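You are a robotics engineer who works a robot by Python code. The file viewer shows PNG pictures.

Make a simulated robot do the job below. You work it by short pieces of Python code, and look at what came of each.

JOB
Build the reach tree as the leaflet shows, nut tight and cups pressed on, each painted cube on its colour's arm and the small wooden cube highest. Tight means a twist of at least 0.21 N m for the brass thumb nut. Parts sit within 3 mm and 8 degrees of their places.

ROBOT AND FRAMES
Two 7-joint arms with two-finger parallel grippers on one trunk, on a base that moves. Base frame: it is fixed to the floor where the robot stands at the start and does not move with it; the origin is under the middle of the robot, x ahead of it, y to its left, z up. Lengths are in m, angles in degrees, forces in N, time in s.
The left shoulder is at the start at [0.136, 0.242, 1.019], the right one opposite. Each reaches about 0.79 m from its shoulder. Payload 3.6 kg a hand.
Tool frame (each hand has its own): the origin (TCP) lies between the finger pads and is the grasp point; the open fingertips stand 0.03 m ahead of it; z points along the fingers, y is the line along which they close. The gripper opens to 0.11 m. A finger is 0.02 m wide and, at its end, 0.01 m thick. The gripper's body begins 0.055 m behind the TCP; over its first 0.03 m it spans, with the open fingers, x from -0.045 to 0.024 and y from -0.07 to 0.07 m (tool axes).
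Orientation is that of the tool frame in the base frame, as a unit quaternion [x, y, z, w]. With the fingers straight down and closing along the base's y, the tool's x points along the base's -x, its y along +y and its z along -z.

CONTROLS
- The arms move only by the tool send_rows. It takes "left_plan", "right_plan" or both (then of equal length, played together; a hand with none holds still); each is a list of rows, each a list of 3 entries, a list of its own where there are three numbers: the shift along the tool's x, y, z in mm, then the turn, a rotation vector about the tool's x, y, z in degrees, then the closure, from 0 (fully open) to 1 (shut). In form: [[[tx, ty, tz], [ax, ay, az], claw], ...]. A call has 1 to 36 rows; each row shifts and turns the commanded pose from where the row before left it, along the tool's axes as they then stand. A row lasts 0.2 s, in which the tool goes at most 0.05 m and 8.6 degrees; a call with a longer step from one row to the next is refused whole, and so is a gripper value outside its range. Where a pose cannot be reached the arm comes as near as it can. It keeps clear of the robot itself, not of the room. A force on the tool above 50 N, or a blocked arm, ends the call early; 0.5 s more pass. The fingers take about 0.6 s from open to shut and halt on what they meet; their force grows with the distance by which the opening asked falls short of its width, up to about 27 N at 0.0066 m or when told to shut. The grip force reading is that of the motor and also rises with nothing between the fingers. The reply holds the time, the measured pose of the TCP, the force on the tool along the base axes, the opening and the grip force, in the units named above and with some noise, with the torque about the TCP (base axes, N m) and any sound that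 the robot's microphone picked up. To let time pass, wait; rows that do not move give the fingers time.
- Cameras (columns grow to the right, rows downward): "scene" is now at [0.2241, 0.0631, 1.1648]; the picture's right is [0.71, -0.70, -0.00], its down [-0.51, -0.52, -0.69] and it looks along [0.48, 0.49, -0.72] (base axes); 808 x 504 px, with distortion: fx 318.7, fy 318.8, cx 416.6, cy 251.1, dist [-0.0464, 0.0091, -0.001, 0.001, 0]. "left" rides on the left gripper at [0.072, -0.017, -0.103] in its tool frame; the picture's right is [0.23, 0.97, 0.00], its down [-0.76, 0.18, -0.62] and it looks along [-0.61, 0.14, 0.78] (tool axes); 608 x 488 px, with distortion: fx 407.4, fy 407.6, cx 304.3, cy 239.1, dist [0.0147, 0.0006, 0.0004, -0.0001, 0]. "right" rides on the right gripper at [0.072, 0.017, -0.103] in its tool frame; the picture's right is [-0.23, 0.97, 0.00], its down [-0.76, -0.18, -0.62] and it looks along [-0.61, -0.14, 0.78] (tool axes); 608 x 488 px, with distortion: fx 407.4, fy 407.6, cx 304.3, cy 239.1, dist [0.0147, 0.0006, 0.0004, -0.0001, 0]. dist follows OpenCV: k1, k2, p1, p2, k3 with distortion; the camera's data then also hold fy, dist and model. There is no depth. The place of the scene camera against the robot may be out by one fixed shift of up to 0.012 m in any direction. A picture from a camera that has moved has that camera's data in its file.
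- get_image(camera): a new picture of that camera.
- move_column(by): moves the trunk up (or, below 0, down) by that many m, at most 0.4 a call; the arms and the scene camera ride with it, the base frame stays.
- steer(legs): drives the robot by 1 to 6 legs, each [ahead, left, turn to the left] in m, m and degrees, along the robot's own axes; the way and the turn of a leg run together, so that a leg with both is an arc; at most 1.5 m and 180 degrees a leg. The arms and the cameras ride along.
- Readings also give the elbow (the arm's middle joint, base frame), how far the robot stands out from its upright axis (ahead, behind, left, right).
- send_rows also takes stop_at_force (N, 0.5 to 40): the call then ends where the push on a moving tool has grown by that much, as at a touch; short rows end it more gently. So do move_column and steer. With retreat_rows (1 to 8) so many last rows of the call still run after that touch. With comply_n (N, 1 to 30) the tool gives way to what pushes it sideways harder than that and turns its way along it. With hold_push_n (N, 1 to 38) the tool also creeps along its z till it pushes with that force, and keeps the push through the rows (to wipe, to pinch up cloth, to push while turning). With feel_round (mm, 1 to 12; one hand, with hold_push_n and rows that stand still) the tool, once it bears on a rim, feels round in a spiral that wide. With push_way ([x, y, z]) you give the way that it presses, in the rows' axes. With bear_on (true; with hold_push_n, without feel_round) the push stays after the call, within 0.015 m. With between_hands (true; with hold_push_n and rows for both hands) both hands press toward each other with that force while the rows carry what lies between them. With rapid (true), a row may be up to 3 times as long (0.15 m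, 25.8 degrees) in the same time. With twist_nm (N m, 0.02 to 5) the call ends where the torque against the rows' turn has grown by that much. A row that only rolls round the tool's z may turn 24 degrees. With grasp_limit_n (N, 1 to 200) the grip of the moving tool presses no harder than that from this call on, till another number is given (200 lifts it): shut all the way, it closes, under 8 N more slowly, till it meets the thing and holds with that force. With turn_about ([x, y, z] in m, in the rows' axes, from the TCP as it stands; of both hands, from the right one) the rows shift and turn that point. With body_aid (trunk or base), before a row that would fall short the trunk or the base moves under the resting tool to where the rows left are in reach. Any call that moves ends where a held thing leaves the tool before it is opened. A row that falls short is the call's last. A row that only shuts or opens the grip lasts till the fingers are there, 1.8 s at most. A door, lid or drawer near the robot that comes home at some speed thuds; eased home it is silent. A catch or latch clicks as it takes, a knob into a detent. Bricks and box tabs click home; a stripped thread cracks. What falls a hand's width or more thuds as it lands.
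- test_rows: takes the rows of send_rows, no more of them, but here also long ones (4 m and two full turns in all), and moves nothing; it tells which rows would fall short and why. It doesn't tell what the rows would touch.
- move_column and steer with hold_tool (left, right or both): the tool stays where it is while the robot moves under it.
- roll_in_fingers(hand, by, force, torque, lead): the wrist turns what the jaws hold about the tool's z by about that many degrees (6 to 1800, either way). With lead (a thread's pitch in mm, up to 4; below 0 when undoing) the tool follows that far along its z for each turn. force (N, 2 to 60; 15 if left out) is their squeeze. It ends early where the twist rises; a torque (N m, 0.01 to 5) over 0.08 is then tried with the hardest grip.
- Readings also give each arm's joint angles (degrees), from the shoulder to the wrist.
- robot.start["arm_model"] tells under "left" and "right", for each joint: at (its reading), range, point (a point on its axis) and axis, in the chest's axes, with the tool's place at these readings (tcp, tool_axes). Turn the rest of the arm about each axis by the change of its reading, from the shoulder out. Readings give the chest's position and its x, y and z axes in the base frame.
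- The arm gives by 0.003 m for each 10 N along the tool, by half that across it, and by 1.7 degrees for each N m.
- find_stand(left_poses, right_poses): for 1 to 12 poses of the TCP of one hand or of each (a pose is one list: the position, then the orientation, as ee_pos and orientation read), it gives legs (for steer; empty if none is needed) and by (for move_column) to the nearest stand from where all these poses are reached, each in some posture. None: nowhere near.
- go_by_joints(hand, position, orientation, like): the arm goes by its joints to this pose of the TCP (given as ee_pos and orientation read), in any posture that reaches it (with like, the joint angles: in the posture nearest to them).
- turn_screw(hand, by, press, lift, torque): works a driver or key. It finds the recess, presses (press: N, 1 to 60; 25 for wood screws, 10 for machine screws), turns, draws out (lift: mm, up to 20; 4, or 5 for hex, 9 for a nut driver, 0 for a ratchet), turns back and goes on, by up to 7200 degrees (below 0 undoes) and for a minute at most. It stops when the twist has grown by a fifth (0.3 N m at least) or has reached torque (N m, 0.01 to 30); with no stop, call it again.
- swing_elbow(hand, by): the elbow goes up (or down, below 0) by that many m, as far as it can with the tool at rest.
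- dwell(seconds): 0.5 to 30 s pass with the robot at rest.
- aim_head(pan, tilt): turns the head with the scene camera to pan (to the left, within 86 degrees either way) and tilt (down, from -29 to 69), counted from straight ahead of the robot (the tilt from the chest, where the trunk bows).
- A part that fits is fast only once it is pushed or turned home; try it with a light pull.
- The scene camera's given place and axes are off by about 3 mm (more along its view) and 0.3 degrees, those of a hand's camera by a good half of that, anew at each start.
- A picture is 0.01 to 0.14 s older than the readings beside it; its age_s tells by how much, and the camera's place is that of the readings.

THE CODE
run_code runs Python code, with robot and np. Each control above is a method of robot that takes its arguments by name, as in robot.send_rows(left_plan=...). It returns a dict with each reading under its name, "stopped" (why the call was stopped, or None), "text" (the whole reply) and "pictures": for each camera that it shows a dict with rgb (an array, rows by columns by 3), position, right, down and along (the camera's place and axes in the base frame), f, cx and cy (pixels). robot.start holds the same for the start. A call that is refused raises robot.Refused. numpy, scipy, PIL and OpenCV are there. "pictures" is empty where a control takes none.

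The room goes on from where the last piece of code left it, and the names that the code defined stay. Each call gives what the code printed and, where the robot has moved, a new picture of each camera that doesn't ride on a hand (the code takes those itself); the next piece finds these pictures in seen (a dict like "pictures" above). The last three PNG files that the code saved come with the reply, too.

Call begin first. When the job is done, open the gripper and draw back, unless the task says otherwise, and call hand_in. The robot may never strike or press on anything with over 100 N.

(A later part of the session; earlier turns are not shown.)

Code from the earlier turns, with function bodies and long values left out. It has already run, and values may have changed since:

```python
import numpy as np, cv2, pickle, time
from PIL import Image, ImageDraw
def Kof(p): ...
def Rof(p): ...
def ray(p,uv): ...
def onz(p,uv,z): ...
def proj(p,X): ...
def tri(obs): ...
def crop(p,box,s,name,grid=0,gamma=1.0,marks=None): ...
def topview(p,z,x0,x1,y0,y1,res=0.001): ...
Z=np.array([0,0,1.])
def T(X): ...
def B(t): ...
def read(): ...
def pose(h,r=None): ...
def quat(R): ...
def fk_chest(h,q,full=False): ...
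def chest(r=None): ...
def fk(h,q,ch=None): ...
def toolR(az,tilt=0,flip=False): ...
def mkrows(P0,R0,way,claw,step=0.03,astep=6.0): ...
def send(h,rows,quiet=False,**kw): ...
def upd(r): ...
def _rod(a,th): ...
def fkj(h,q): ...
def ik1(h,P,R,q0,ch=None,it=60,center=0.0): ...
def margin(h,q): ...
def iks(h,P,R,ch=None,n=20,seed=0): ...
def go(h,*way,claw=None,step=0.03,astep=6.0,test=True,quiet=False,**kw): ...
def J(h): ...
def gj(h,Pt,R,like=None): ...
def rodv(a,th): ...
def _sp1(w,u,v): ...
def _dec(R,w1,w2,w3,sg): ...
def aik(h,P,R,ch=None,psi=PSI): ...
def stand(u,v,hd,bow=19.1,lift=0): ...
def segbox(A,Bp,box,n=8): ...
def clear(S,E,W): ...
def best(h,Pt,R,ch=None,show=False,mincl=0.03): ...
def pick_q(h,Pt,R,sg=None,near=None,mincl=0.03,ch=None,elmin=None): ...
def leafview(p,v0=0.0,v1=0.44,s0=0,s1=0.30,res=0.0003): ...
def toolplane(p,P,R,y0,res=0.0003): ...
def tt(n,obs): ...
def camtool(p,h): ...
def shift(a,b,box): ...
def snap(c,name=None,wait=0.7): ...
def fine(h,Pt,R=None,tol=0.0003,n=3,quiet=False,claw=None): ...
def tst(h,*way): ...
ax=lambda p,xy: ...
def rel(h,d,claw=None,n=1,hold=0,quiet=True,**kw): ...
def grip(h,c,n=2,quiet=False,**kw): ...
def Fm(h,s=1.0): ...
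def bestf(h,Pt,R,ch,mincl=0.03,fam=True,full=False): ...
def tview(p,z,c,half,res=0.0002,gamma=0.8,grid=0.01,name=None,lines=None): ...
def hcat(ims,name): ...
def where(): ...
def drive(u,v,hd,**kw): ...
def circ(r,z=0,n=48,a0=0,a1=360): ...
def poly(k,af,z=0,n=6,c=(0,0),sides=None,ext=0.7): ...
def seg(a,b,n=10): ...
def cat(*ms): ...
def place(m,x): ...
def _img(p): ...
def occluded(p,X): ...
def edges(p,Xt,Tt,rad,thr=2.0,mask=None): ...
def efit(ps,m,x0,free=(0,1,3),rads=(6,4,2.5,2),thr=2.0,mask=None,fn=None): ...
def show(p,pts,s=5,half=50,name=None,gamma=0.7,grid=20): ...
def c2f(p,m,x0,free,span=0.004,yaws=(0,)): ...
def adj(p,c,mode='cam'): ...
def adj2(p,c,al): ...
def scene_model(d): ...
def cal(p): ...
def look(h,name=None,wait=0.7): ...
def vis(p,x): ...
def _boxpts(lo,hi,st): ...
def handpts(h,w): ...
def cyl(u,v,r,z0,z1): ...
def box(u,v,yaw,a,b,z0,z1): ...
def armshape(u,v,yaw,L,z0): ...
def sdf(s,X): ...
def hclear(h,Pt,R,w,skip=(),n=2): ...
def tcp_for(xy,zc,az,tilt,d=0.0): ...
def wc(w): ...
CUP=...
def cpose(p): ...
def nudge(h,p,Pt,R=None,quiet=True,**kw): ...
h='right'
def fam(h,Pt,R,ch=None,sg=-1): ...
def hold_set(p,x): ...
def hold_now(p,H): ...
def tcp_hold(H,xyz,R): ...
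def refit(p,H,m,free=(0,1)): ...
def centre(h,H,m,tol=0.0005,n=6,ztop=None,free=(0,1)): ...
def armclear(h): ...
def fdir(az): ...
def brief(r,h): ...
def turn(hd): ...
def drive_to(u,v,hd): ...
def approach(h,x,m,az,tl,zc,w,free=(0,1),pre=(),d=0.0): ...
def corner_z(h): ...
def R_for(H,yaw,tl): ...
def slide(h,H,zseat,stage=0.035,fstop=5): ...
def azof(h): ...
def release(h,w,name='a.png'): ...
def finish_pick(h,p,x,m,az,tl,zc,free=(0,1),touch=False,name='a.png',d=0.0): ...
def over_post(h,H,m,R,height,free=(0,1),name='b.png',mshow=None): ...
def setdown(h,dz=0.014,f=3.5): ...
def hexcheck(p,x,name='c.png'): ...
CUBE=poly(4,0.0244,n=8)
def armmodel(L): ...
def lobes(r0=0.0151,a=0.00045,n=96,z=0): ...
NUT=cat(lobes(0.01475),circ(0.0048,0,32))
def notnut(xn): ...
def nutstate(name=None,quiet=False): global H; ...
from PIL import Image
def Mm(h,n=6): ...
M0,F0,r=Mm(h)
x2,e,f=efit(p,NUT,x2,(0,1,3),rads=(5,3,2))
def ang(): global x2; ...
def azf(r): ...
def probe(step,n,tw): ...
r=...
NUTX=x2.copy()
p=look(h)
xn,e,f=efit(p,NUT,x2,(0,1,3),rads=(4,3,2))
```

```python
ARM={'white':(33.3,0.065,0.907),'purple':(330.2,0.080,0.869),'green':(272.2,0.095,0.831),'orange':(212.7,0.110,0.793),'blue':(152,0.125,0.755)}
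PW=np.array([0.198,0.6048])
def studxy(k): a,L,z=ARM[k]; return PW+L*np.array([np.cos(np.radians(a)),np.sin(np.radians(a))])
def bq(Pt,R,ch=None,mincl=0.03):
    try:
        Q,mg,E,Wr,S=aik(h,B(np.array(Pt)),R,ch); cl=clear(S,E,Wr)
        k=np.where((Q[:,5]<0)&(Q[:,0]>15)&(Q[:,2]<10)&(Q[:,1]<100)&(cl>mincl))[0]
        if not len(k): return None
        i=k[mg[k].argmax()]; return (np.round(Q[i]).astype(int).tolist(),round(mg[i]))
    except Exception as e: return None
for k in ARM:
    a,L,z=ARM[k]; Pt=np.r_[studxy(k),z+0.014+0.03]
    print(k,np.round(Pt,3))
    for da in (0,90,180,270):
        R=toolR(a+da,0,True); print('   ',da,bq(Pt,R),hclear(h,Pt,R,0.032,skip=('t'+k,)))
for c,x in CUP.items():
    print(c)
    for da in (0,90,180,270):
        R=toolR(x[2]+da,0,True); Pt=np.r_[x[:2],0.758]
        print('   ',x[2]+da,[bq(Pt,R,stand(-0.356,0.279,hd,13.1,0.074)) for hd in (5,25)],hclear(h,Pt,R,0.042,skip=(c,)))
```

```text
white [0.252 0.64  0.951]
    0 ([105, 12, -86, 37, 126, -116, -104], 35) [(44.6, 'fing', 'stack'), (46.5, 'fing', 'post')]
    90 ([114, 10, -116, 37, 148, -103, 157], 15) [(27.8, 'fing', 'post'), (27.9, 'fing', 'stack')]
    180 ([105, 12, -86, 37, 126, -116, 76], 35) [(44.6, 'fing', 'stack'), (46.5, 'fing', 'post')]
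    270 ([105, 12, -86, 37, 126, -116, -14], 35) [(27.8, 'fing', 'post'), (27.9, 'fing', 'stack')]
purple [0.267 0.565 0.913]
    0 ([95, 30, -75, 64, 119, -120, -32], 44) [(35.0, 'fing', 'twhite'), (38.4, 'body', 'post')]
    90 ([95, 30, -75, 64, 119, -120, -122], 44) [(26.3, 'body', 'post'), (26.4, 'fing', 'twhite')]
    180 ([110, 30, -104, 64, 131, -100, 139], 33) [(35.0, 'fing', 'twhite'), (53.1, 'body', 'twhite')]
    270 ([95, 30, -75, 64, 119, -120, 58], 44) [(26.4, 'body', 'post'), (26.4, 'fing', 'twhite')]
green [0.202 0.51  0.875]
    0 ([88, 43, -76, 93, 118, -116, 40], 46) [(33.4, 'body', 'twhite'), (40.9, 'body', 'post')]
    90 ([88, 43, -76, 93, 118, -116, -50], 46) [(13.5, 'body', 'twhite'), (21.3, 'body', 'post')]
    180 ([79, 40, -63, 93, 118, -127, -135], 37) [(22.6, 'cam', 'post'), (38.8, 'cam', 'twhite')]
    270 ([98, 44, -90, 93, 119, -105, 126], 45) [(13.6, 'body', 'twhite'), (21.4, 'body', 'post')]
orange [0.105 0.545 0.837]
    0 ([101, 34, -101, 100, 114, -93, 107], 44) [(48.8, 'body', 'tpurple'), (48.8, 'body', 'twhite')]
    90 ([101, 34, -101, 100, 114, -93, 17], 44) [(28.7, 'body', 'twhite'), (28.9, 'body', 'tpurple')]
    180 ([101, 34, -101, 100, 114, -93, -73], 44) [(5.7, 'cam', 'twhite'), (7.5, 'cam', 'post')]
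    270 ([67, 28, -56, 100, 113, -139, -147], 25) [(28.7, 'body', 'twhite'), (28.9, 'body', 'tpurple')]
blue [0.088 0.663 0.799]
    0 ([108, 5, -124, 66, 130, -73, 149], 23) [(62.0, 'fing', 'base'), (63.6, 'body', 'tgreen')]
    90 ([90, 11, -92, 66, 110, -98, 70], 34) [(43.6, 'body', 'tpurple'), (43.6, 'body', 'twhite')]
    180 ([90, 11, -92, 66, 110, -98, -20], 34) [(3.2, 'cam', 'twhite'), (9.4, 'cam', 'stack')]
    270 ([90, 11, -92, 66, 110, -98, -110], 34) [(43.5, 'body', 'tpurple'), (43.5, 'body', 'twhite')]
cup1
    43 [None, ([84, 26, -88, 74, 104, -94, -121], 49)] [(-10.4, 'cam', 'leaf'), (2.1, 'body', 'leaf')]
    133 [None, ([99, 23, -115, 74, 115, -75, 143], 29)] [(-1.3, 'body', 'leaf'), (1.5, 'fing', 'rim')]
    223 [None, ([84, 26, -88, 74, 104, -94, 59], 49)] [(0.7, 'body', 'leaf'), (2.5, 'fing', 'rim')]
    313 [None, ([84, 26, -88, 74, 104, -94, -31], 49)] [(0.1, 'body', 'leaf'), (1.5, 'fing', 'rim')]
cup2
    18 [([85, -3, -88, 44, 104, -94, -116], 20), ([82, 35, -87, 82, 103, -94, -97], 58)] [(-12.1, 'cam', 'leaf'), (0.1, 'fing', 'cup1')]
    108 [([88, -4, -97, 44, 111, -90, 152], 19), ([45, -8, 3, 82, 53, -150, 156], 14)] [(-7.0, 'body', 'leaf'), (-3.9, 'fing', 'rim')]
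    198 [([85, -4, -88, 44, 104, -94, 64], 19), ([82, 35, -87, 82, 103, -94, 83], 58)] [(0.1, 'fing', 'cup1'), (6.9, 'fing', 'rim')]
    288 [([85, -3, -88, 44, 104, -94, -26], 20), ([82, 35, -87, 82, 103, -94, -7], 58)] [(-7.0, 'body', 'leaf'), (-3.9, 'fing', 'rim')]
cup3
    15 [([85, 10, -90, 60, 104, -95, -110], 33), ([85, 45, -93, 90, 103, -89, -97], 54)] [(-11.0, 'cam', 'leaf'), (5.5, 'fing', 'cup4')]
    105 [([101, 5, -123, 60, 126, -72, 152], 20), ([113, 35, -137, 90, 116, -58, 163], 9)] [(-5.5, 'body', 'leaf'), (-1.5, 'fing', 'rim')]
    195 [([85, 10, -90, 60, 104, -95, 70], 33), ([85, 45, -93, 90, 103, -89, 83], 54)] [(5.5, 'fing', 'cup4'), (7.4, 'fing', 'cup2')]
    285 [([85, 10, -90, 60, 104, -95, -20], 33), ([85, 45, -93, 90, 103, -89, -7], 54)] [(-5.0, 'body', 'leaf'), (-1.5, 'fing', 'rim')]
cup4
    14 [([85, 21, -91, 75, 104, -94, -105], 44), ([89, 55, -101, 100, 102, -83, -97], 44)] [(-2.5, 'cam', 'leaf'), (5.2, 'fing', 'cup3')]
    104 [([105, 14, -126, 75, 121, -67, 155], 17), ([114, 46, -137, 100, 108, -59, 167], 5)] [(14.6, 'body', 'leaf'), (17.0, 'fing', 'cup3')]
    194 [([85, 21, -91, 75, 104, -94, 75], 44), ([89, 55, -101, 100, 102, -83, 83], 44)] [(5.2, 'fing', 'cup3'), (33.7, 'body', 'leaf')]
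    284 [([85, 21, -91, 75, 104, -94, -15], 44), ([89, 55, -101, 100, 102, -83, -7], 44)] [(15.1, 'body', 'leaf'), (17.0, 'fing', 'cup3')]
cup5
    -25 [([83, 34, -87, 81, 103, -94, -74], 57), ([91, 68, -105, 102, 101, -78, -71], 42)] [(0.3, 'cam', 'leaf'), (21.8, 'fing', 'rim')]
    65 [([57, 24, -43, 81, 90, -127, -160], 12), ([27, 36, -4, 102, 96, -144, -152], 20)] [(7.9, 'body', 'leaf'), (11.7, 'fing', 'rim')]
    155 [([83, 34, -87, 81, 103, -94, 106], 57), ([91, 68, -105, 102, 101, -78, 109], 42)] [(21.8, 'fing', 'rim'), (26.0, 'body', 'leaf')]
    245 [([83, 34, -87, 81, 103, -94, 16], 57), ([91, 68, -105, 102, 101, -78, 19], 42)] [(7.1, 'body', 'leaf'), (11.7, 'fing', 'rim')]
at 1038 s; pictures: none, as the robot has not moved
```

```python
go(h,([0.14,0.50,1.03],toolR(-160,0,True)),claw=wc(0.046))
print(J(h),armclear(h))
turn(12)
r=upd(robot.dwell(seconds=0.5)); brief(r,h); print(J(h),armclear(h))
tst(h,([0.19,0.26,0.95],toolR(-165,0,True)),([0.2,0.26,0.86],toolR(-165,0,True)))
```

```text
right t=1039.4 T=[0.1392 0.5015 1.0313] azf=-160.0 tilt=-0.0 roll=-0.3 F=[-0.   0.9  0.5] M=[ 0.   -0.01  0.03] w=0.0464 g=0.0 el=[0.18 0.22 1.21]
[ 128.9   41.6 -103.   102.1  145.3 -110.6  119.8] 0.212
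drive (array([-0.3587,  0.2796]), 11.100000000000001) None [0.56, 0.309, 0.695, 0.498] []
right t=1043.4 T=[0.1775 0.183  1.0337] azf=165.7 tilt=-0.1 roll=-0.4 F=[ 0.  -0.5  0.1] M=[-0.01 -0.03  0.04] w=0.0464 g=0.0 el=[ 0.05 -0.08  1.21]
[ 129.    41.6 -103.1  102.   145.5 -110.7  119.8] 0.233
every row is in reach
at 1043 s; pictures: scene
```

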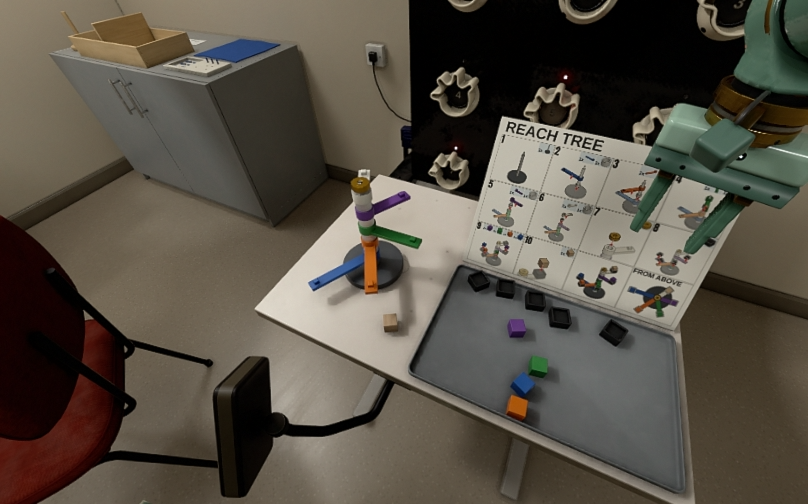

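```python
go(h,([0.21,0.29,0.93],toolR(-165,0,True)),([0.235,0.30,0.86],toolR(-165,0,True)),claw=wc(0.09))
print(J(h),armclear(h))
pc1=look(h); Image.fromarray(pc1['rgb']).save('a.png')
go(h,([0.225,0.17,0.85],toolR(-175,0,True)))
pc2=look(h); Image.fromarray(pc2['rgb']).save('b.png'); print(J(h),armclear(h))
```

```text
right t=1045.6 T=[0.2338 0.3001 0.8584] azf=-164.8 tilt=0.0 roll=0.3 F=[ 0.3  0.5 -0.4] M=[ 0.   -0.02 -0.02] w=0.0898 g=0.2 el=[0.1  0.05 1.09]
[100.4  19.7 -96.4  76.8 119.7 -98.7  83.6] 0.076
right t=1047.7 T=[0.225  0.1711 0.8517] azf=-175.0 tilt=-0.1 roll=-0.1 F=[-0.2 -0.2 -0.1] M=[-0.    0.02  0.05] w=0.0898 g=0.0 el=[ 0.07 -0.07  1.09]
[100.6  41.5 -98.2  93.8 116.7 -96.6  88.2] 0.082
at 1048 s; pictures: scene, a.png, b.png
```

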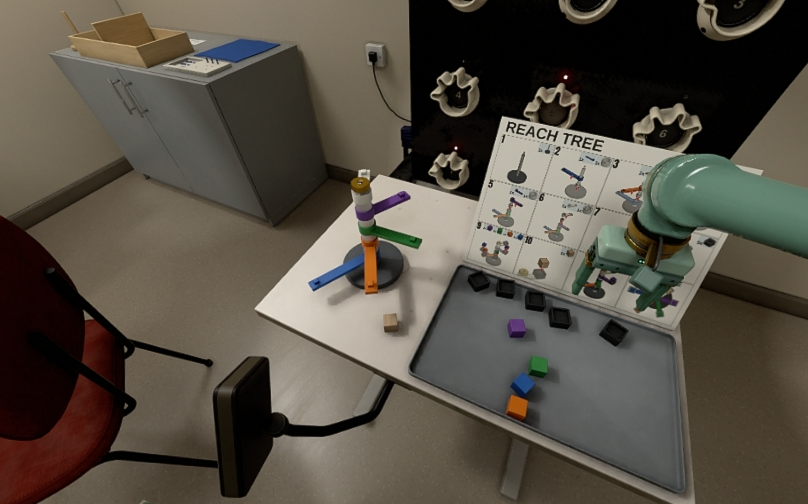

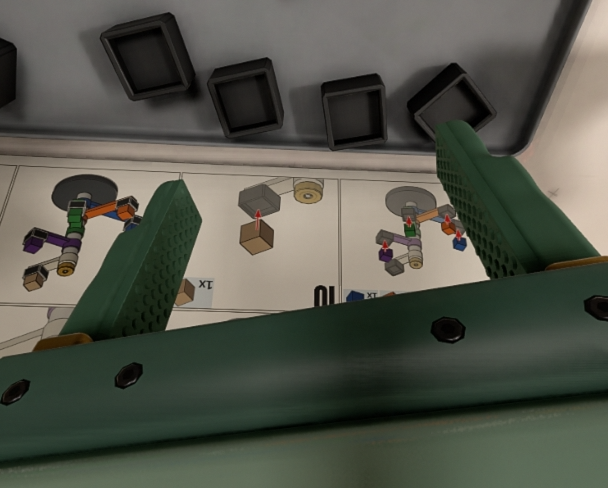

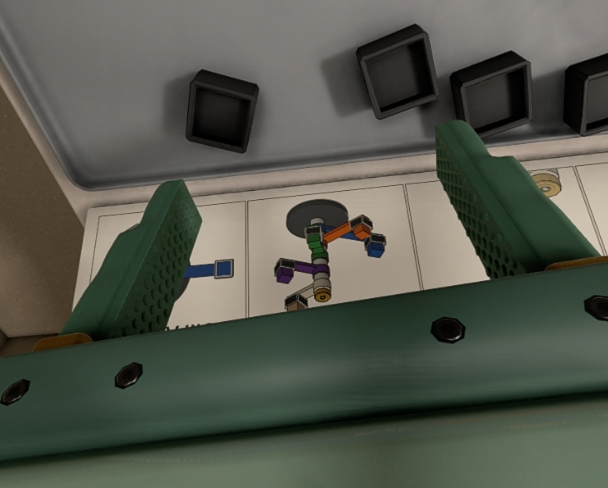

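```python
def gam(p,g=0.5):
    q=dict(p); q['rgb']=(255*(p['rgb']/255.)**g).astype(np.uint8); return q
a=tview(pc1,0.7415,(0.222,0.222),0.03,res=0.0001,gamma=0.5,grid=0.01)
b=tview(pc2,0.7415,(0.222,0.222),0.03,res=0.0001,gamma=0.5,grid=0.01)
hcat([a,b],'a.png')
crop(gam(pc1),(90,0,300,150),5,'b.png')
print(CUBE[0].shape, CUBE[0].min(0),CUBE[0].max(0), len(CUBE))
```

```text
(32, 3) [-0.0122 -0.0122  0.    ] [0.0122 0.0122 0.    ] 2
at 1048 s; pictures: a.png, b.png
```

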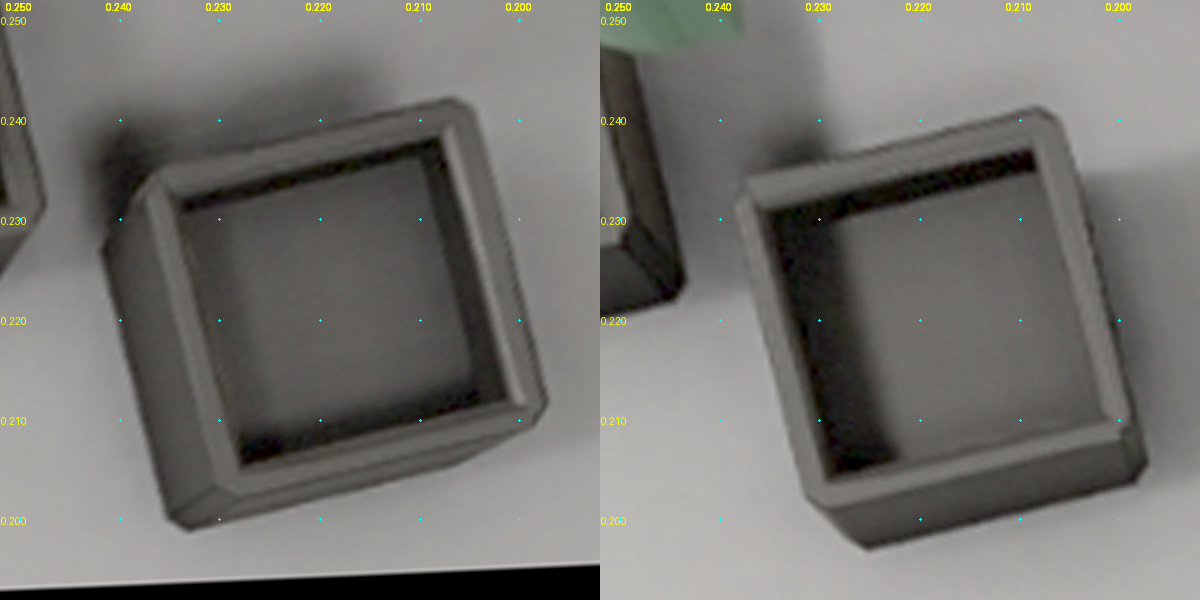

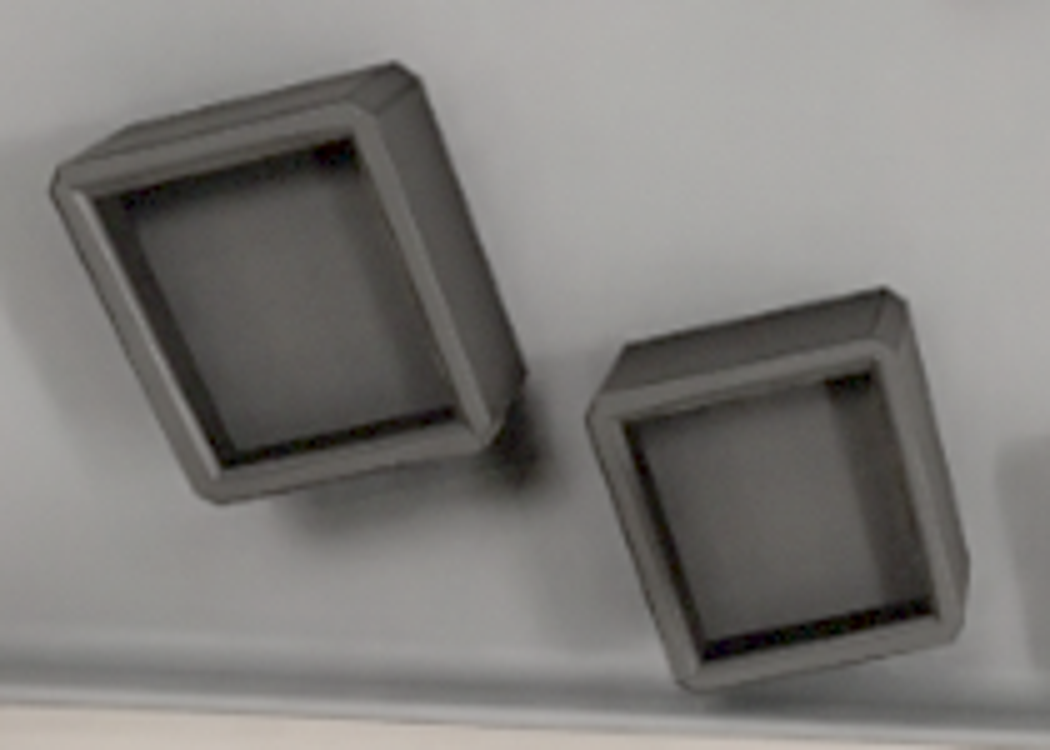

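```python
CA,CH,CI=0.0164,0.018,0.0134
def sidesegs(a,z,ks,n=9,ext=0.75):
    out=[]
    for k in ks:
        nn=np.array([np.cos(k*np.pi/2),np.sin(k*np.pi/2)]); t=np.array([-nn[1],nn[0]])
        out.append(seg([*(a*nn-ext*a*t),z],[*(a*nn+ext*a*t),z],n))
    return out
def boxmodel(p,x,a=None,hgt=None,inner=True,bottom=True):
    a=CA if a is None else a; hgt=CH if hgt is None else hgt
    c=T(p['position'])-np.array(x[:3]); out=[]
    for k in range(4):
        an=np.radians(x[3])+k*np.pi/2; d=c[0]*np.cos(an)+c[1]*np.sin(an)-a
        if d>0.004:
            if bottom: out+=sidesegs(a,-hgt,[k])
        else:
            out+=sidesegs(a,0,[k])
        if inner and d<-0.008: out+=sidesegs(CI,-0.001,[k])
    return cat(*out)
def cupfit(p,x,free=(0,1,3),rads=(7,4,2.5,1.5),**kw):
    m=boxmodel(p,x,**{k:kw.pop(k) for k in ('a','hgt','inner','bottom') if k in kw})
    return efit(gam(p,0.6),m,x,free,rads=rads,**kw)
for c,x in CUP.items():
    for p in (pc1,pc2):
        uv=proj(p,B(np.array([[x[0],x[1],0.7415]])))[0]
        if not(40<uv[0]<570): continue
        xx,e,f=cupfit(p,[x[0],x[1],0.7415,x[2]],inner=False); print(c,xx,round(e,2),round(f,2))
x=[0.222,0.22,0.7415,14]
for a in (0.0158,0.016,0.0162,0.0164,0.0166):
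  for zt in (0.7405,0.7415,0.7425):
    o=[cupfit(p,[0.222,0.22,zt,14],a=a,hgt=zt-0.7237,inner=False) for p in (pc1,pc2)]
    print(a,zt,[round(k[1],2) for k in o],np.round((o[0][0]-o[1][0])[:2]*1e3,2))
```

```text
cup1 [ 0.2441  0.3814  0.7415 47.644 ] 0.17 0.5
cup2 [ 0.2473  0.3268  0.7415 11.6003] 0.5 0.69
cup3 [0.2401 0.269  0.7415 7.2684] 0.92 0.44
cup3 [ 0.2404  0.2675  0.7415 13.4354] 0.28 0.69
cup4 [ 0.2208  0.2202  0.7415 14.2686] 0.36 0.67
cup4 [ 0.2204  0.2184  0.7415 13.8578] 0.33 0.67
cup5 [  0.2295   0.1252   0.7415 -22.6878] 0.09 0.56
0.0158 0.7405 [0.44, 0.32] [0.62 1.2 ]
0.0158 0.7415 [0.68, 0.72] [0.69 1.32]
0.0158 0.7425 [0.16, 0.43] [0.27 2.69]
0.016 0.7405 [0.66, 0.85] [ 1.31 -1.34]
0.016 0.7415 [0.12, 0.19] [0.91 0.04]
0.016 0.7425 [0.26, 0.36] [0.26 2.36]
0.0162 0.7405 [0.11, 1.06] [1.37 1.75]
0.0162 0.7415 [0.22, 0.22] [0.41 1.83]
0.0162 0.7425 [0.39, 0.3] [0.25 2.33]
0.0164 0.7405 [0.18, 0.21] [0.56 1.3 ]
0.0164 0.7415 [0.37, 0.85] [-0.2   1.62]
0.0164 0.7425 [0.37, 0.26] [0.43 2.17]
0.0166 0.7405 [0.37, 0.76] [-0.06  1.14]
0.0166 0.7415 [0.41, 0.28] [0.55 1.66]
0.0166 0.7425 [0.29, 0.54] [0.35 2.04]
at 1048 s; pictures: none, as the robot has not moved
```

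```python
from scipy.ndimage import map_coordinates, gaussian_filter
from scipy.optimize import least_squares
def cuppts(p,x,a,hgt,inner=True,n=9,skip=()):
    """points (object frame), outward dirs, polarity (+1: brighter outside)"""
    c=T(p['position'])-np.array(x[:3]); P=[];N=[]
    for k in range(4):
        an=np.radians(x[3])+k*np.pi/2; d=c[0]*np.cos(an)+c[1]*np.sin(an)-a
        nn=np.array([np.cos(k*np.pi/2),np.sin(k*np.pi/2),0]); t=np.array([-nn[1],nn[0],0])
        if k not in skip:
            for s in np.linspace(-0.72,0.72,n):
                P.append(a*nn+s*a*t+[0,0,-hgt if d>0 else 0]); N.append(t)
        if inner and d<-0.008:
            for s in np.linspace(-0.7,0.7,n):
                P.append(CI*nn+s*CI*t+[0,0,-0.001]); N.append(t)
    return np.array(P),np.array(N)
def xf(P,x): return P@_rod(Z,np.radians(x[3])).T+np.array(x[:3])
def dfit(p,x0,free=(0,1,3),a=None,hgt=None,inner=False,rads=(8,5,3,2),name=None,skip=()):
    a=CA if a is None else a; hgt=CH if hgt is None else hgt
    g=gaussian_filter((p['rgb'].astype(float).mean(2)/255)**0.6*255,0.6); x=np.array(x0,float); free=list(free)
    for rad in rads:
        P,Tn=cuppts(p,x,a,hgt,inner,skip=skip)
        uv=proj(p,B(xf(P,x))); t=proj(p,B(xf(P+1e-3*Tn,x)))-uv; t/=np.linalg.norm(t,axis=1)[:,None]; n=np.c_[t[:,1],-t[:,0]]
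        out=np.cross(Tn,[0,0,1.]); o2=proj(p,B(xf(P+1e-3*out,x)))-uv; n*=np.sign((n*o2).sum(1))[:,None]
        s=np.arange(-rad-1,rad+1.01,0.25)
        pr=sum(map_coordinates(g,[uv[:,1,None]+s*n[:,1,None]+w*t[:,1,None],uv[:,0,None]+s*n[:,0,None]+w*t[:,0,None]],order=1,mode='nearest') for w in (-1,0,1))/3
        gr=(pr[:,4:]-pr[:,:-4]); ss=s[2:-2]; i=gr.argmax(1); mx=gr.max(1)
        ok=(mx>4)&(i>0)&(i<len(ss)-1)&(uv[:,0]>3)&(uv[:,0]<604)&(uv[:,1]>3)
        j=np.clip(i,1,len(ss)-2); ar=np.arange(len(j)); y0,y1,y2=gr[ar,j-1],gr[ar,j],gr[ar,j+1]; dd=ss[j]+0.25*np.clip(0.5*(y0-y2)/np.minimum(y0-2*y1+y2,-1e-6),-1,1)
        tg=uv+dd[:,None]*n; sc=np.array([1e-3,1e-3,1e-3,1.])[free]
        def res(d):
            xx=x.copy(); xx[free]+=d*sc; return np.r_[((proj(p,B(xf(P[ok],xx)))-tg[ok])*n[ok]).sum(1),0.01*d]
        sol=least_squares(res,np.zeros(len(free)),loss='soft_l1',f_scale=0.5); x[free]+=sol.x*sc
    e=np.abs(sol.fun[:ok.sum()])
    if name:
        c=proj(p,B(x[None,:3]))[0]; crop(gam(p),(int(c[0]-90),int(c[1]-75),int(c[0]+90),int(c[1]+75)),5,name,marks=proj(p,B(xf(P,x))))
    return x,round(float(np.mean(e)),2),round(ok.mean(),2)
for c,x in CUP.items():
    for p in (pc1,pc2):
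        uv=proj(p,B(np.array([[x[0],x[1],0.7415]])))[0]
        if not(40<uv[0]<570): continue
        print(c,*dfit(p,[x[0],x[1],0.7415,x[2]]))
for a in (0.0160,0.0162,0.0164,0.0166):
  for zt in (0.7405,0.7415,0.7425):
    o=[dfit(p,[0.221,0.22,zt,14],a=a,hgt=zt-0.7237) for p in (pc1,pc2)]
    print(a,zt,[k[1] for k in o],np.round((o[0][0]-o[1][0])[:2]*1e3,2))
dfit(pc1,[0.221,0.22,0.7415,14],inner=True,name='a.png')
```

```text
cup1 [ 0.2441  0.3814  0.7415 48.0273] 0.2 0.56
cup2 [ 0.2472  0.3269  0.7415 11.6608] 0.35 0.69
cup3 [ 0.2413  0.2671  0.7415 13.5519] 0.91 0.75
cup3 [ 0.2404  0.2676  0.7415 13.7662] 0.23 0.75
cup4 [0.2207 0.219  0.7415 9.5605] 1.27 0.64
cup4 [ 0.2191  0.22    0.7415 18.9589] 1.1 0.69
cup5 [  0.2287   0.1222   0.7415 -22.65  ] 1.32 1.0
0.016 0.7405 [0.78, 0.74] [ 1.22 -1.26]
0.016 0.7415 [1.08, 1.01] [ 1.13 -0.88]
0.016 0.7425 [1.31, 1.16] [ 0.79 -0.88]
0.0162 0.7405 [1.11, 1.1] [ 1.13 -1.13]
0.0162 0.7415 [1.25, 0.81] [0.  1.6]
0.0162 0.7425 [1.25, 0.96] [1.44 2.55]
0.0164 0.7405 [1.02, 1.13] [ 1.72 -0.96]
0.0164 0.7415 [1.26, 0.85] [0.55 1.98]
0.0164 0.7425 [1.04, 1.11] [0.41 1.85]
0.0166 0.7405 [1.23, 1.44] [ 1.88 -0.55]
0.0166 0.7415 [1.0, 0.52] [-0.51  1.5 ]
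0.0166 0.7425 [1.05, 0.99] [-0.81  1.2 ]
at 1048 s; pictures: a.png
```

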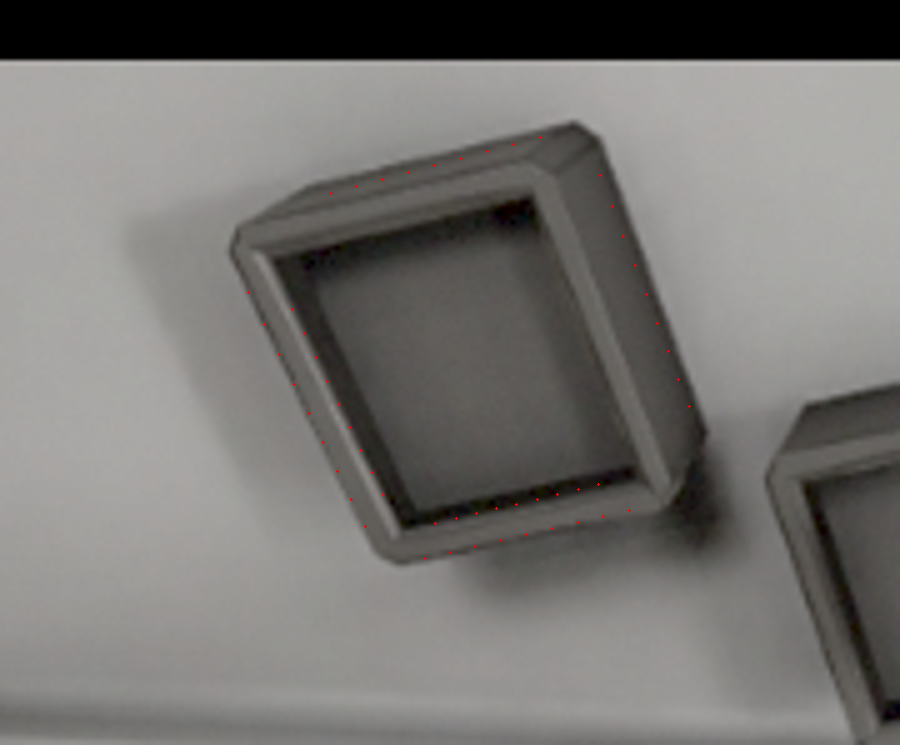

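```python
res=[]
for a in (0.0160,0.0163,0.0166,0.0169):
  for hg in (0.018,0.019,0.020,0.021,0.022):
    zt=0.7237+hg
    o=[dfit(pc1,[0.221,0.22,zt,14],a=a,hgt=hg),dfit(pc2,[0.221,0.218,zt,14],a=a,hgt=hg),dfit(pc2,[0.2295,0.124,zt,-22.6],a=a,hgt=hg),dfit(pc1,[0.2472,0.3269,zt,11.6],a=a,hgt=hg)]
    print(a,hg,[k[1] for k in o],np.round((o[0][0]-o[1][0])[:2]*1e3,2))
```

```text
0.016 0.018 [1.13, 1.07, 0.96, 0.7] [ 1.1 -0.8]
0.016 0.019 [1.27, 1.21, 1.04, 0.17] [ 0.98 -0.87]
0.016 0.02 [0.82, 1.23, 1.11, 0.17] [0.85 0.85]
0.016 0.021 [1.03, 1.09, 1.06, 0.54] [ 0.21 -0.22]
0.016 0.022 [0.97, 0.96, 0.81, 0.39] [-0.51  0.05]
0.0163 0.018 [1.25, 0.91, 1.4, 0.26] [0.56 2.1 ]
0.0163 0.019 [1.01, 1.11, 1.11, 0.56] [0.71 1.82]
0.0163 0.02 [1.12, 0.47, 0.89, 0.69] [-0.24  0.18]
0.0163 0.021 [0.95, 0.31, 0.57, 0.55] [-0.38  0.43]
0.0163 0.022 [1.04, 0.84, 0.51, 0.59] [ 0.5  -0.05]
0.0166 0.018 [1.01, 0.63, 0.93, 0.88] [-0.47 -0.09]
0.0166 0.019 [0.91, 0.91, 0.64, 0.86] [-0.44  0.49]
0.0166 0.02 [0.9, 1.17, 0.34, 0.74] [ 0.73 -0.34]
0.0166 0.021 [1.12, 1.02, 0.34, 0.8] [1.42 0.32]
0.0166 0.022 [0.99, 1.12, 0.5, 0.59] [1.74 1.27]
0.0169 0.018 [0.95, 0.68, 0.44, 1.04] [-0.8   0.31]
0.0169 0.019 [0.98, 0.38, 0.14, 0.37] [-0.98  0.98]
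0.0169 0.02 [1.02, 0.29, 0.25, 0.41] [-1.01  0.91]
0.0169 0.021 [0.98, 0.46, 0.51, 0.37] [-1.13  1.72]
0.0169 0.022 [1.0, 0.64, 0.79, 0.49] [-1.99  1.6 ]
at 1048 s; pictures: none, as the robot has not moved
```

```python
CA,CH=0.0168,0.0195
x=np.array([0.2292,0.1238,0.7237+CH,-22.6]); az=x[3]+180
go(h,([*x[:2],0.815],toolR(az,0,True)),claw=wc(0.055))
pa=look(h); x,e,f=dfit(pa,x,name='a.png'); print(x,e,f,cpose(pa)[0]); az=x[3]+180
nudge(h,pa,np.r_[x[:2],0.783],toolR(az,0,True))
pb=look(h); x,e,f=dfit(pb,x,name='b.png',inner=True); print(x,e,f,cpose(pb)[0],armclear(h))
```

```text
right t=1049.8 T=[0.2279 0.1242 0.816 ] azf=157.4 tilt=0.0 roll=-0.1 F=[ 0.4  0.2 -0.6] M=[-0.   -0.01  0.03] w=0.0548 g=0.1 el=[ 0.06 -0.1   1.08]
[  0.2287   0.1234   0.7432 -22.8401] 0.35 1.0 [0.2286 0.125  0.8165]
[  0.2295   0.1228   0.7432 -22.6961] 0.48 0.93 [0.2309 0.1216 0.7823] 0.069
at 1052 s; pictures: scene, a.png, b.png
```

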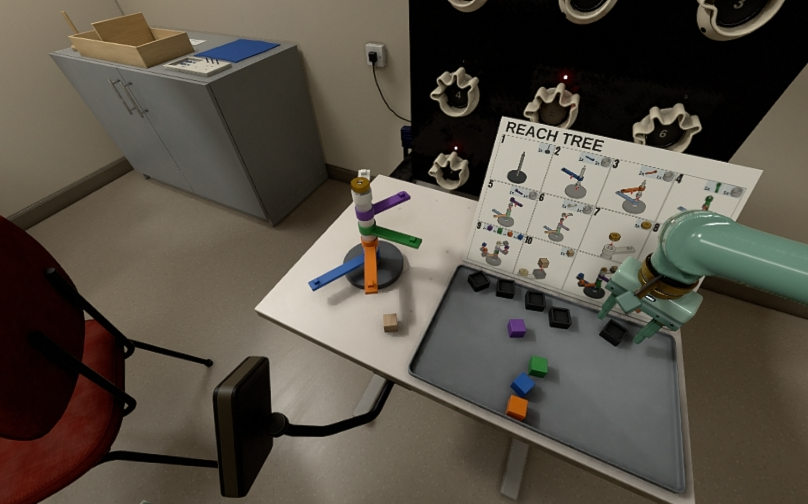

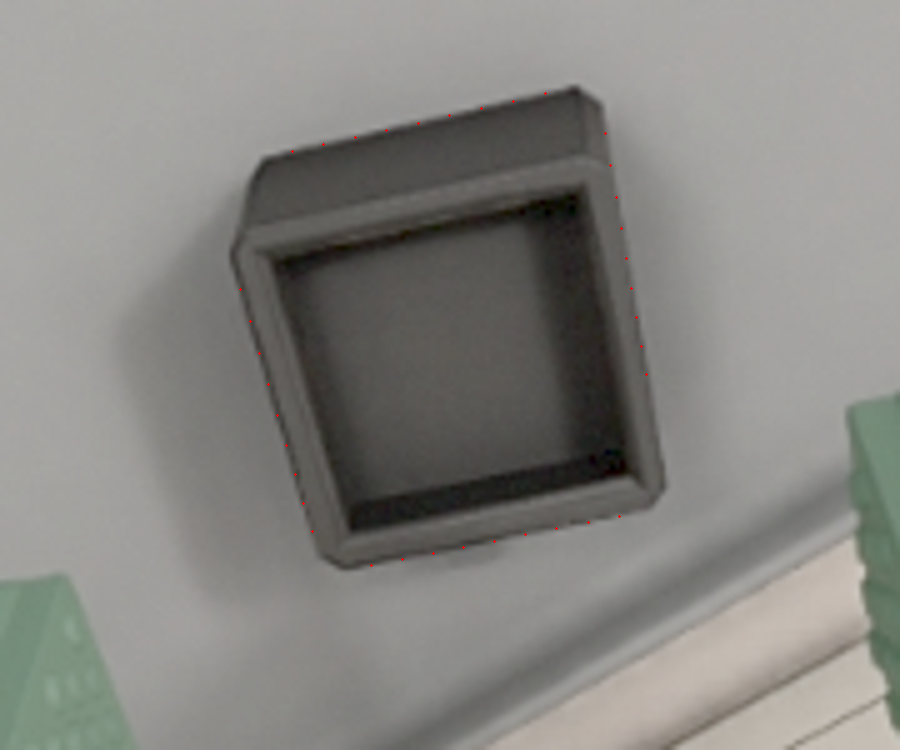

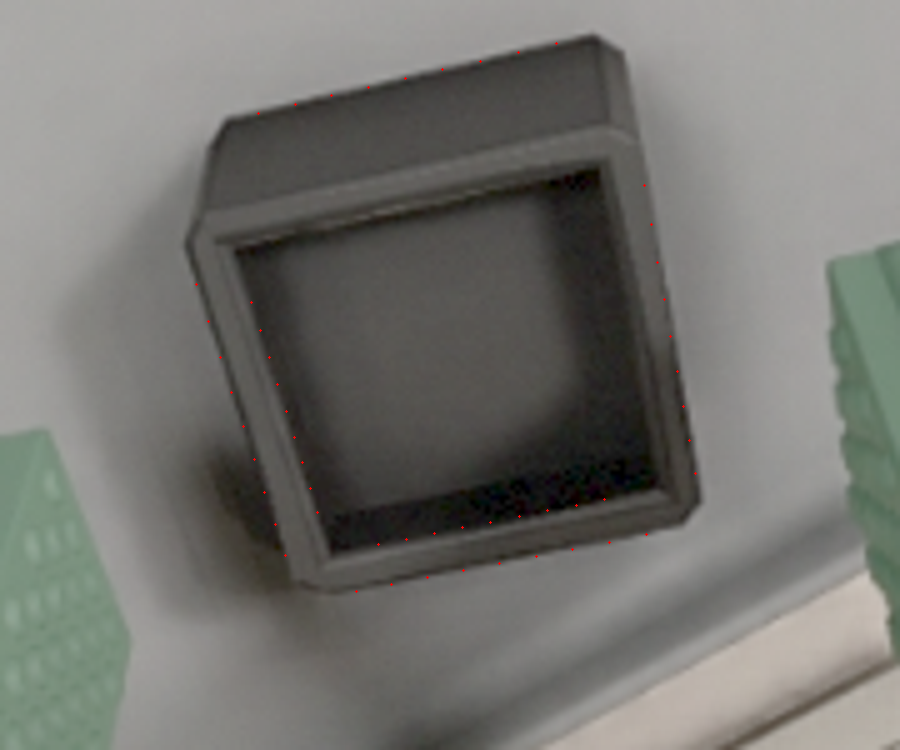

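```python
CI=0.0137
def cupcrop(p,x,name=None,marks=True,sc=4):
    c=proj(p,B(np.array(x[:3])[None]))[0]; P,_=cuppts(p,x,CA,CH,True)
    return crop(gam(p),(int(c[0]-80),int(c[1]-80),int(c[0]+80),int(c[1]+70)),sc,name,marks=proj(p,B(xf(P,x))) if marks else None)
Pt=np.r_[x[:2],0.759]; R=toolR(x[3]+180,0,True)
r=nudge(h,pb,Pt,R,step=0.004,stop_at_force=4,quiet=False)
p=look(h); x,e,f=dfit(p,x,inner=True,rads=(5,3,2)); off=cpose(p)[0]-np.r_[x[:2],0.759]; print(x,e,f,np.round(off*1e3,1))
if np.linalg.norm(off[:2])>0.0012: rel(h,[-off[0],-off[1],0])
grip(h,1.0,n=3)
pg=look(h); x,e,f=dfit(pg,x,inner=True,rads=(5,3,2)); H=hold_set(pg,x); print(x,e,f,H['o'])
rel(h,[0,0,0.012],n=3); rel(h,[0,0,0.04],n=4)
p=look(h); x0=hold_now(p,H); x,e,f=dfit(p,x0,inner=True,rads=(4,3,2)); print(np.round((x-x0)*[1e3,1e3,1e3,1],2),e,f)
hcat([cupcrop(pg,hold_now(pg,H)),cupcrop(p,x)],'a.png')
```

```text
right t=1053.8 T=[0.2282 0.1212 0.7576] azf=157.5 tilt=-0.1 roll=0.1 F=[1.3 0.1 0.1] M=[-0.01  0.    0.  ] w=0.0548 g=0.0 el=[ 0.06 -0.09  1.05]
[  0.2279   0.1229   0.7432 -22.4606] 0.23 0.74 [ 0.  -0.6 -1.3]
right t=1055.7 T=[0.2297 0.1228 0.7571] azf=157.4 tilt=-0.1 roll=0.1 F=[-0.   0.1  0.8] M=[-0.01 -0.05 -0.01] w=0.0332 g=27.3 el=[ 0.06 -0.09  1.05]
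[  0.2289   0.1241   0.7432 -22.7028] 0.3 0.98 [0.0004 0.0003 0.0151]
[ 0.   -0.    0.    0.13] 0.32 0.98
at 1059 s; pictures: scene, a.png
```

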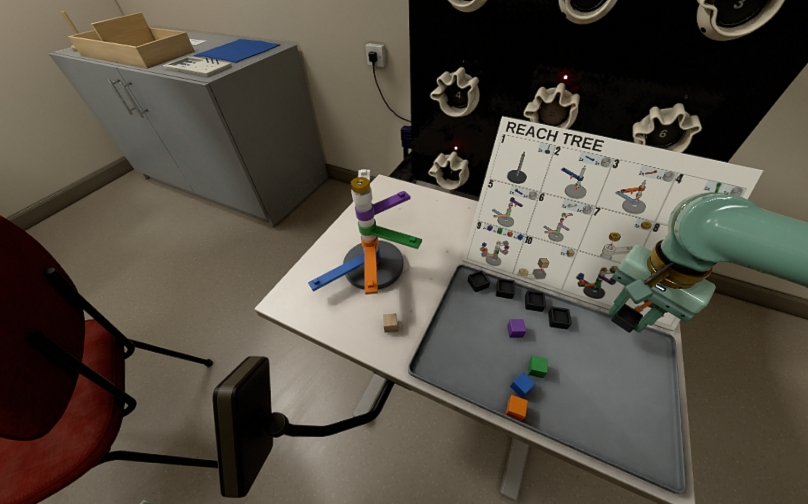

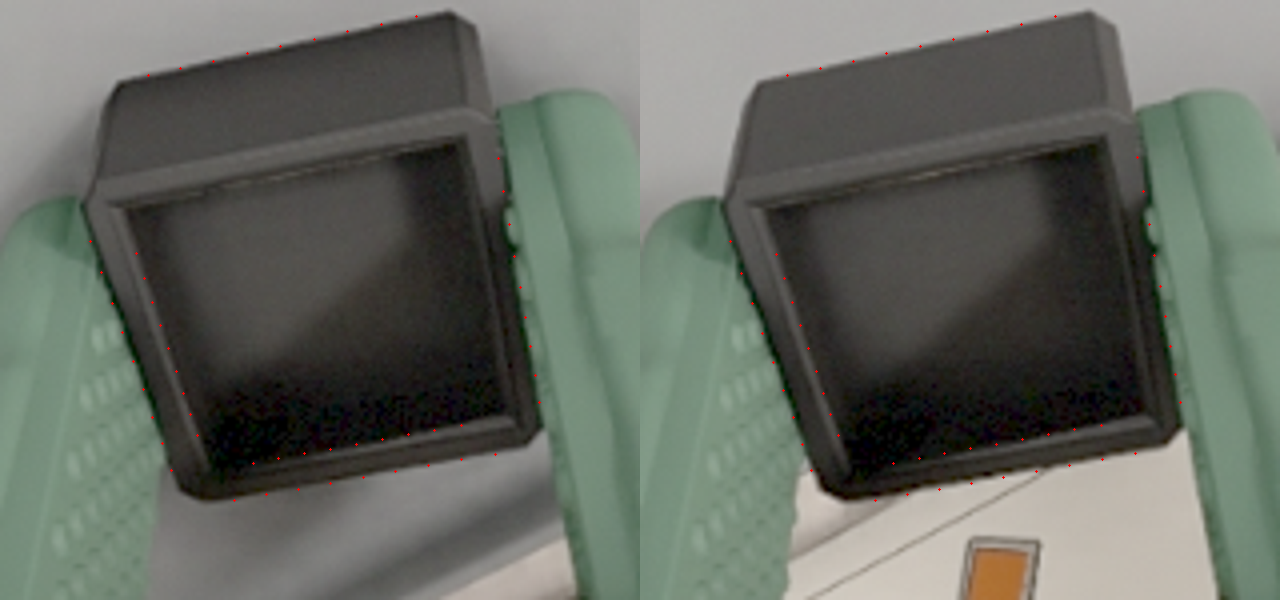

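```python
def azu():
    a=azf(None); g=-J(h)[6]-55+where()[1]-45.7
    return a+360*round((g-a)/360)
def spin(Pt,az,tl=0,**kw):
    a0=azu(); P0=T(pose(h)[0]); n=max(1,int(np.ceil(abs(az-a0)/70)))
    go(h,*[(P0+(np.array(Pt)-P0)*(i+1)/n,toolR(a0+(az-a0)*(i+1)/n,tl,True)) for i in range(n)],**kw)
def xfer(hd):
    p,_=where(); a=np.radians(hd+25-45.7+24.0-25)  # direction of the transfer point from the robot
    return np.array([p[0]+0.543*np.cos(a),p[1]+0.543*np.sin(a),1.03])
def to_tree(az):
    hd=where()[1]; P=T(pose(h)[0]); X=xfer(hd)
    go(h,([min(P[0],0.19),P[1],0.90],toolR(azu(),0,True)))
    spin(X,np.clip(az,-190,90)-(45.7-hd)); turn(45.7); print(where(),J(h),armclear(h))
print(where(),azu(),xfer(where()[1]),xfer(45.7))
to_tree(33.3)
```

```text
(array([-0.3587,  0.2796]), 11.200000000000003) -202.59 [0.1752 0.1807 1.03  ] [0.1373 0.5005 1.03  ]
right t=1060.4 T=[0.1892 0.1221 0.9018] azf=157.4 tilt=-0.1 roll=-0.0 F=[0.6 0.5 0. ] M=[ 0.   -0.02 -0.03] w=0.0332 g=26.9 el=[ 0.04 -0.12  1.12]
right t=1067.9 T=[0.1745 0.1812 1.0302] azf=-1.7 tilt=-0.2 roll=-0.3 F=[ 0.3  0.4 -0.9] M=[-0.03 -0.02 -0.01] w=0.0332 g=26.7 el=[ 0.07 -0.08  1.14]
drive (array([-0.3581,  0.2801]), 45.599999999999994) None [0.597, 0.318, 0.696, 0.502] []
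(array([-0.3581,  0.2801]), 45.599999999999994) [ 108.1   42.5  -75.   103.1  149.2 -135.9  -53.7] 0.145
at 1071 s; pictures: scene
```

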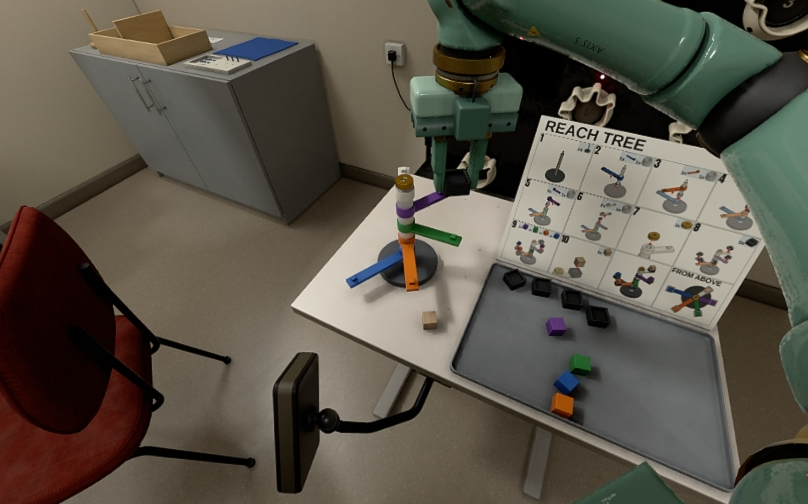

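```python
k='white'; a,L,z=ARM[k]; s=studxy(k); R=toolR(a,0,True)
go(h,([*(s-0.015*fdir(a)[:2]),1.03],R),([*(s-0.015*fdir(a)[:2]),0.995],R))
print(J(h),armclear(h))
p1=look(h); Image.fromarray(p1['rgb']).save('b.png')
go(h,([*(s+0.008*fdir(a)[:2]),0.995],R))
go(h,([*(s+0.03*fdir(a+90)[:2]-0.008*fdir(a)[:2]),0.985],R))
p2=look(h)
hcat([tview(p,0.915,s,0.022,res=0.00008,gamma=1.6,grid=0.01) for p in (p1,p2)],'a.png')
```

```text
right t=1073.1 T=[0.2396 0.6321 0.9943] azf=33.3 tilt=0.1 roll=0.1 F=[-0.8 -0.8  0. ] M=[ 0.04  0.01 -0.02] w=0.0331 g=26.8 el=[0.14 0.37 1.11]
[ 102.2   13.8  -65.1   45.9  122.5 -135.9  -87.5] 0.176
right t=1074.7 T=[0.2596 0.6446 0.9945] azf=33.3 tilt=0.1 roll=0.1 F=[-0.3  0.9 -0.2] M=[-0.01 -0.   -0.01] w=0.0331 g=26.8 el=[0.11 0.4  1.13]
right t=1075.6 T=[0.2285 0.6606 0.9857] azf=33.3 tilt=-0.3 roll=0.1 F=[0.2 0.4 0. ] M=[-0.01  0.03  0.02] w=0.0331 g=26.8 el=[0.11 0.4  1.12]
at 1076 s; pictures: scene, b.png, a.png
```

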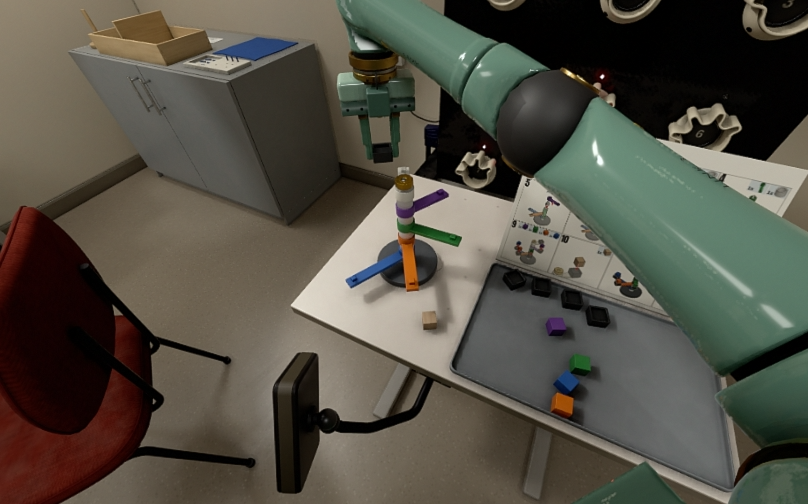

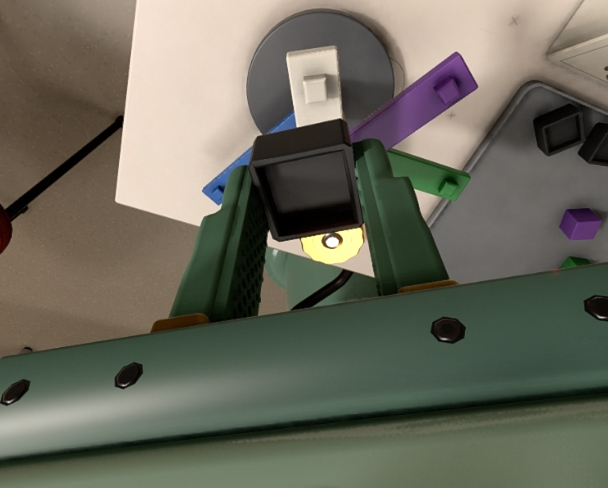

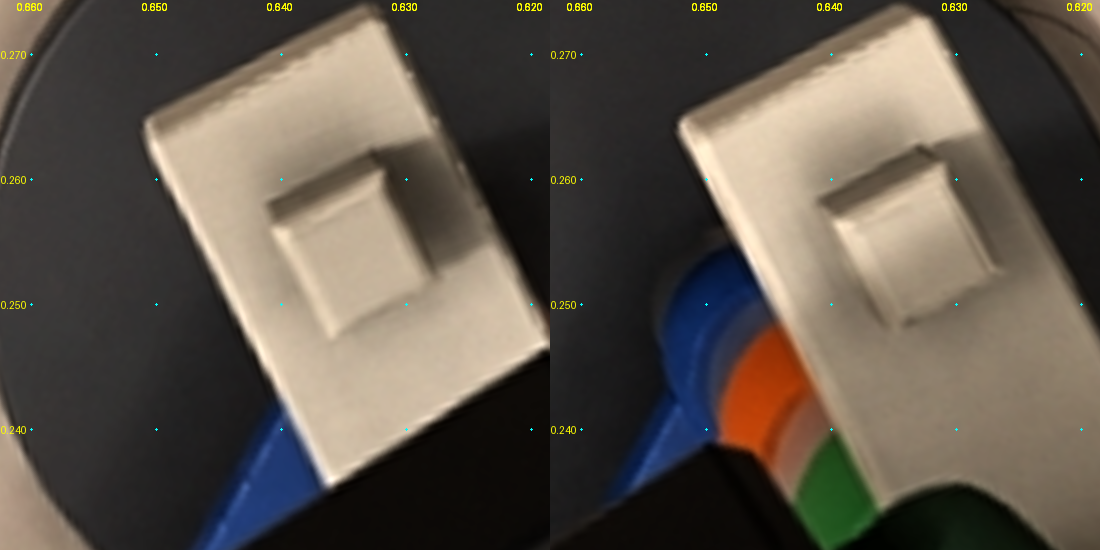

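```python
def rview(p,z,c,a,hx,hy,res=0.0001,gamma=1.0,grid=0.005):
    """view in a frame turned by a about c: up=along the arm"""
    xs=hx-res*np.arange(int(round(2*hx/res))); ys=hy-res*np.arange(int(round(2*hy/res))); X,Y=np.meshgrid(xs,ys,indexing='ij')
    Pw=np.array(c)[:2]+X.reshape(-1,1)*fdir(a)[:2]+Y.reshape(-1,1)*fdir(a+90)[:2]
    uv=proj(p,B(np.c_[Pw,np.full(len(Pw),z)])).reshape(X.shape+(2,)).astype(np.float32)
    im=Image.fromarray(cv2.remap((255*(p['rgb']/255.)**gamma).astype(np.uint8),uv[...,0],uv[...,1],cv2.INTER_CUBIC)); d=ImageDraw.Draw(im)
    for i in np.arange(-np.floor(hx/grid),np.floor(hx/grid)+1):
        for j in np.arange(-np.floor(hy/grid),np.floor(hy/grid)+1):
            x_,y_=(hy-j*grid)/res,(hx-i*grid)/res; q=2 if i==0 and j==0 else 1; d.ellipse([x_-q,y_-q,x_+q,y_+q],fill='red' if j==0 or i==0 else 'cyan')
    return im
xn,e,f=efit(p1,NUT,NUTX,(0,1),rads=(5,3,2)); print(xn,e,f)
ims=[]
for k,a in (('white',32),('purple',332),('green',272),('blue',152)):
    _,L,z=ARM[k]; ims.append(rview(p1,z+0.008,PW+(L-0.015)*fdir(a)[:2],a,0.04,0.02,res=0.00013))
hcat(ims,'a.png')
```

```text
[   0.1988    0.6046    0.9435 -164.5617] 0.5536573137547968 0.59375
at 1076 s; pictures: a.png
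```

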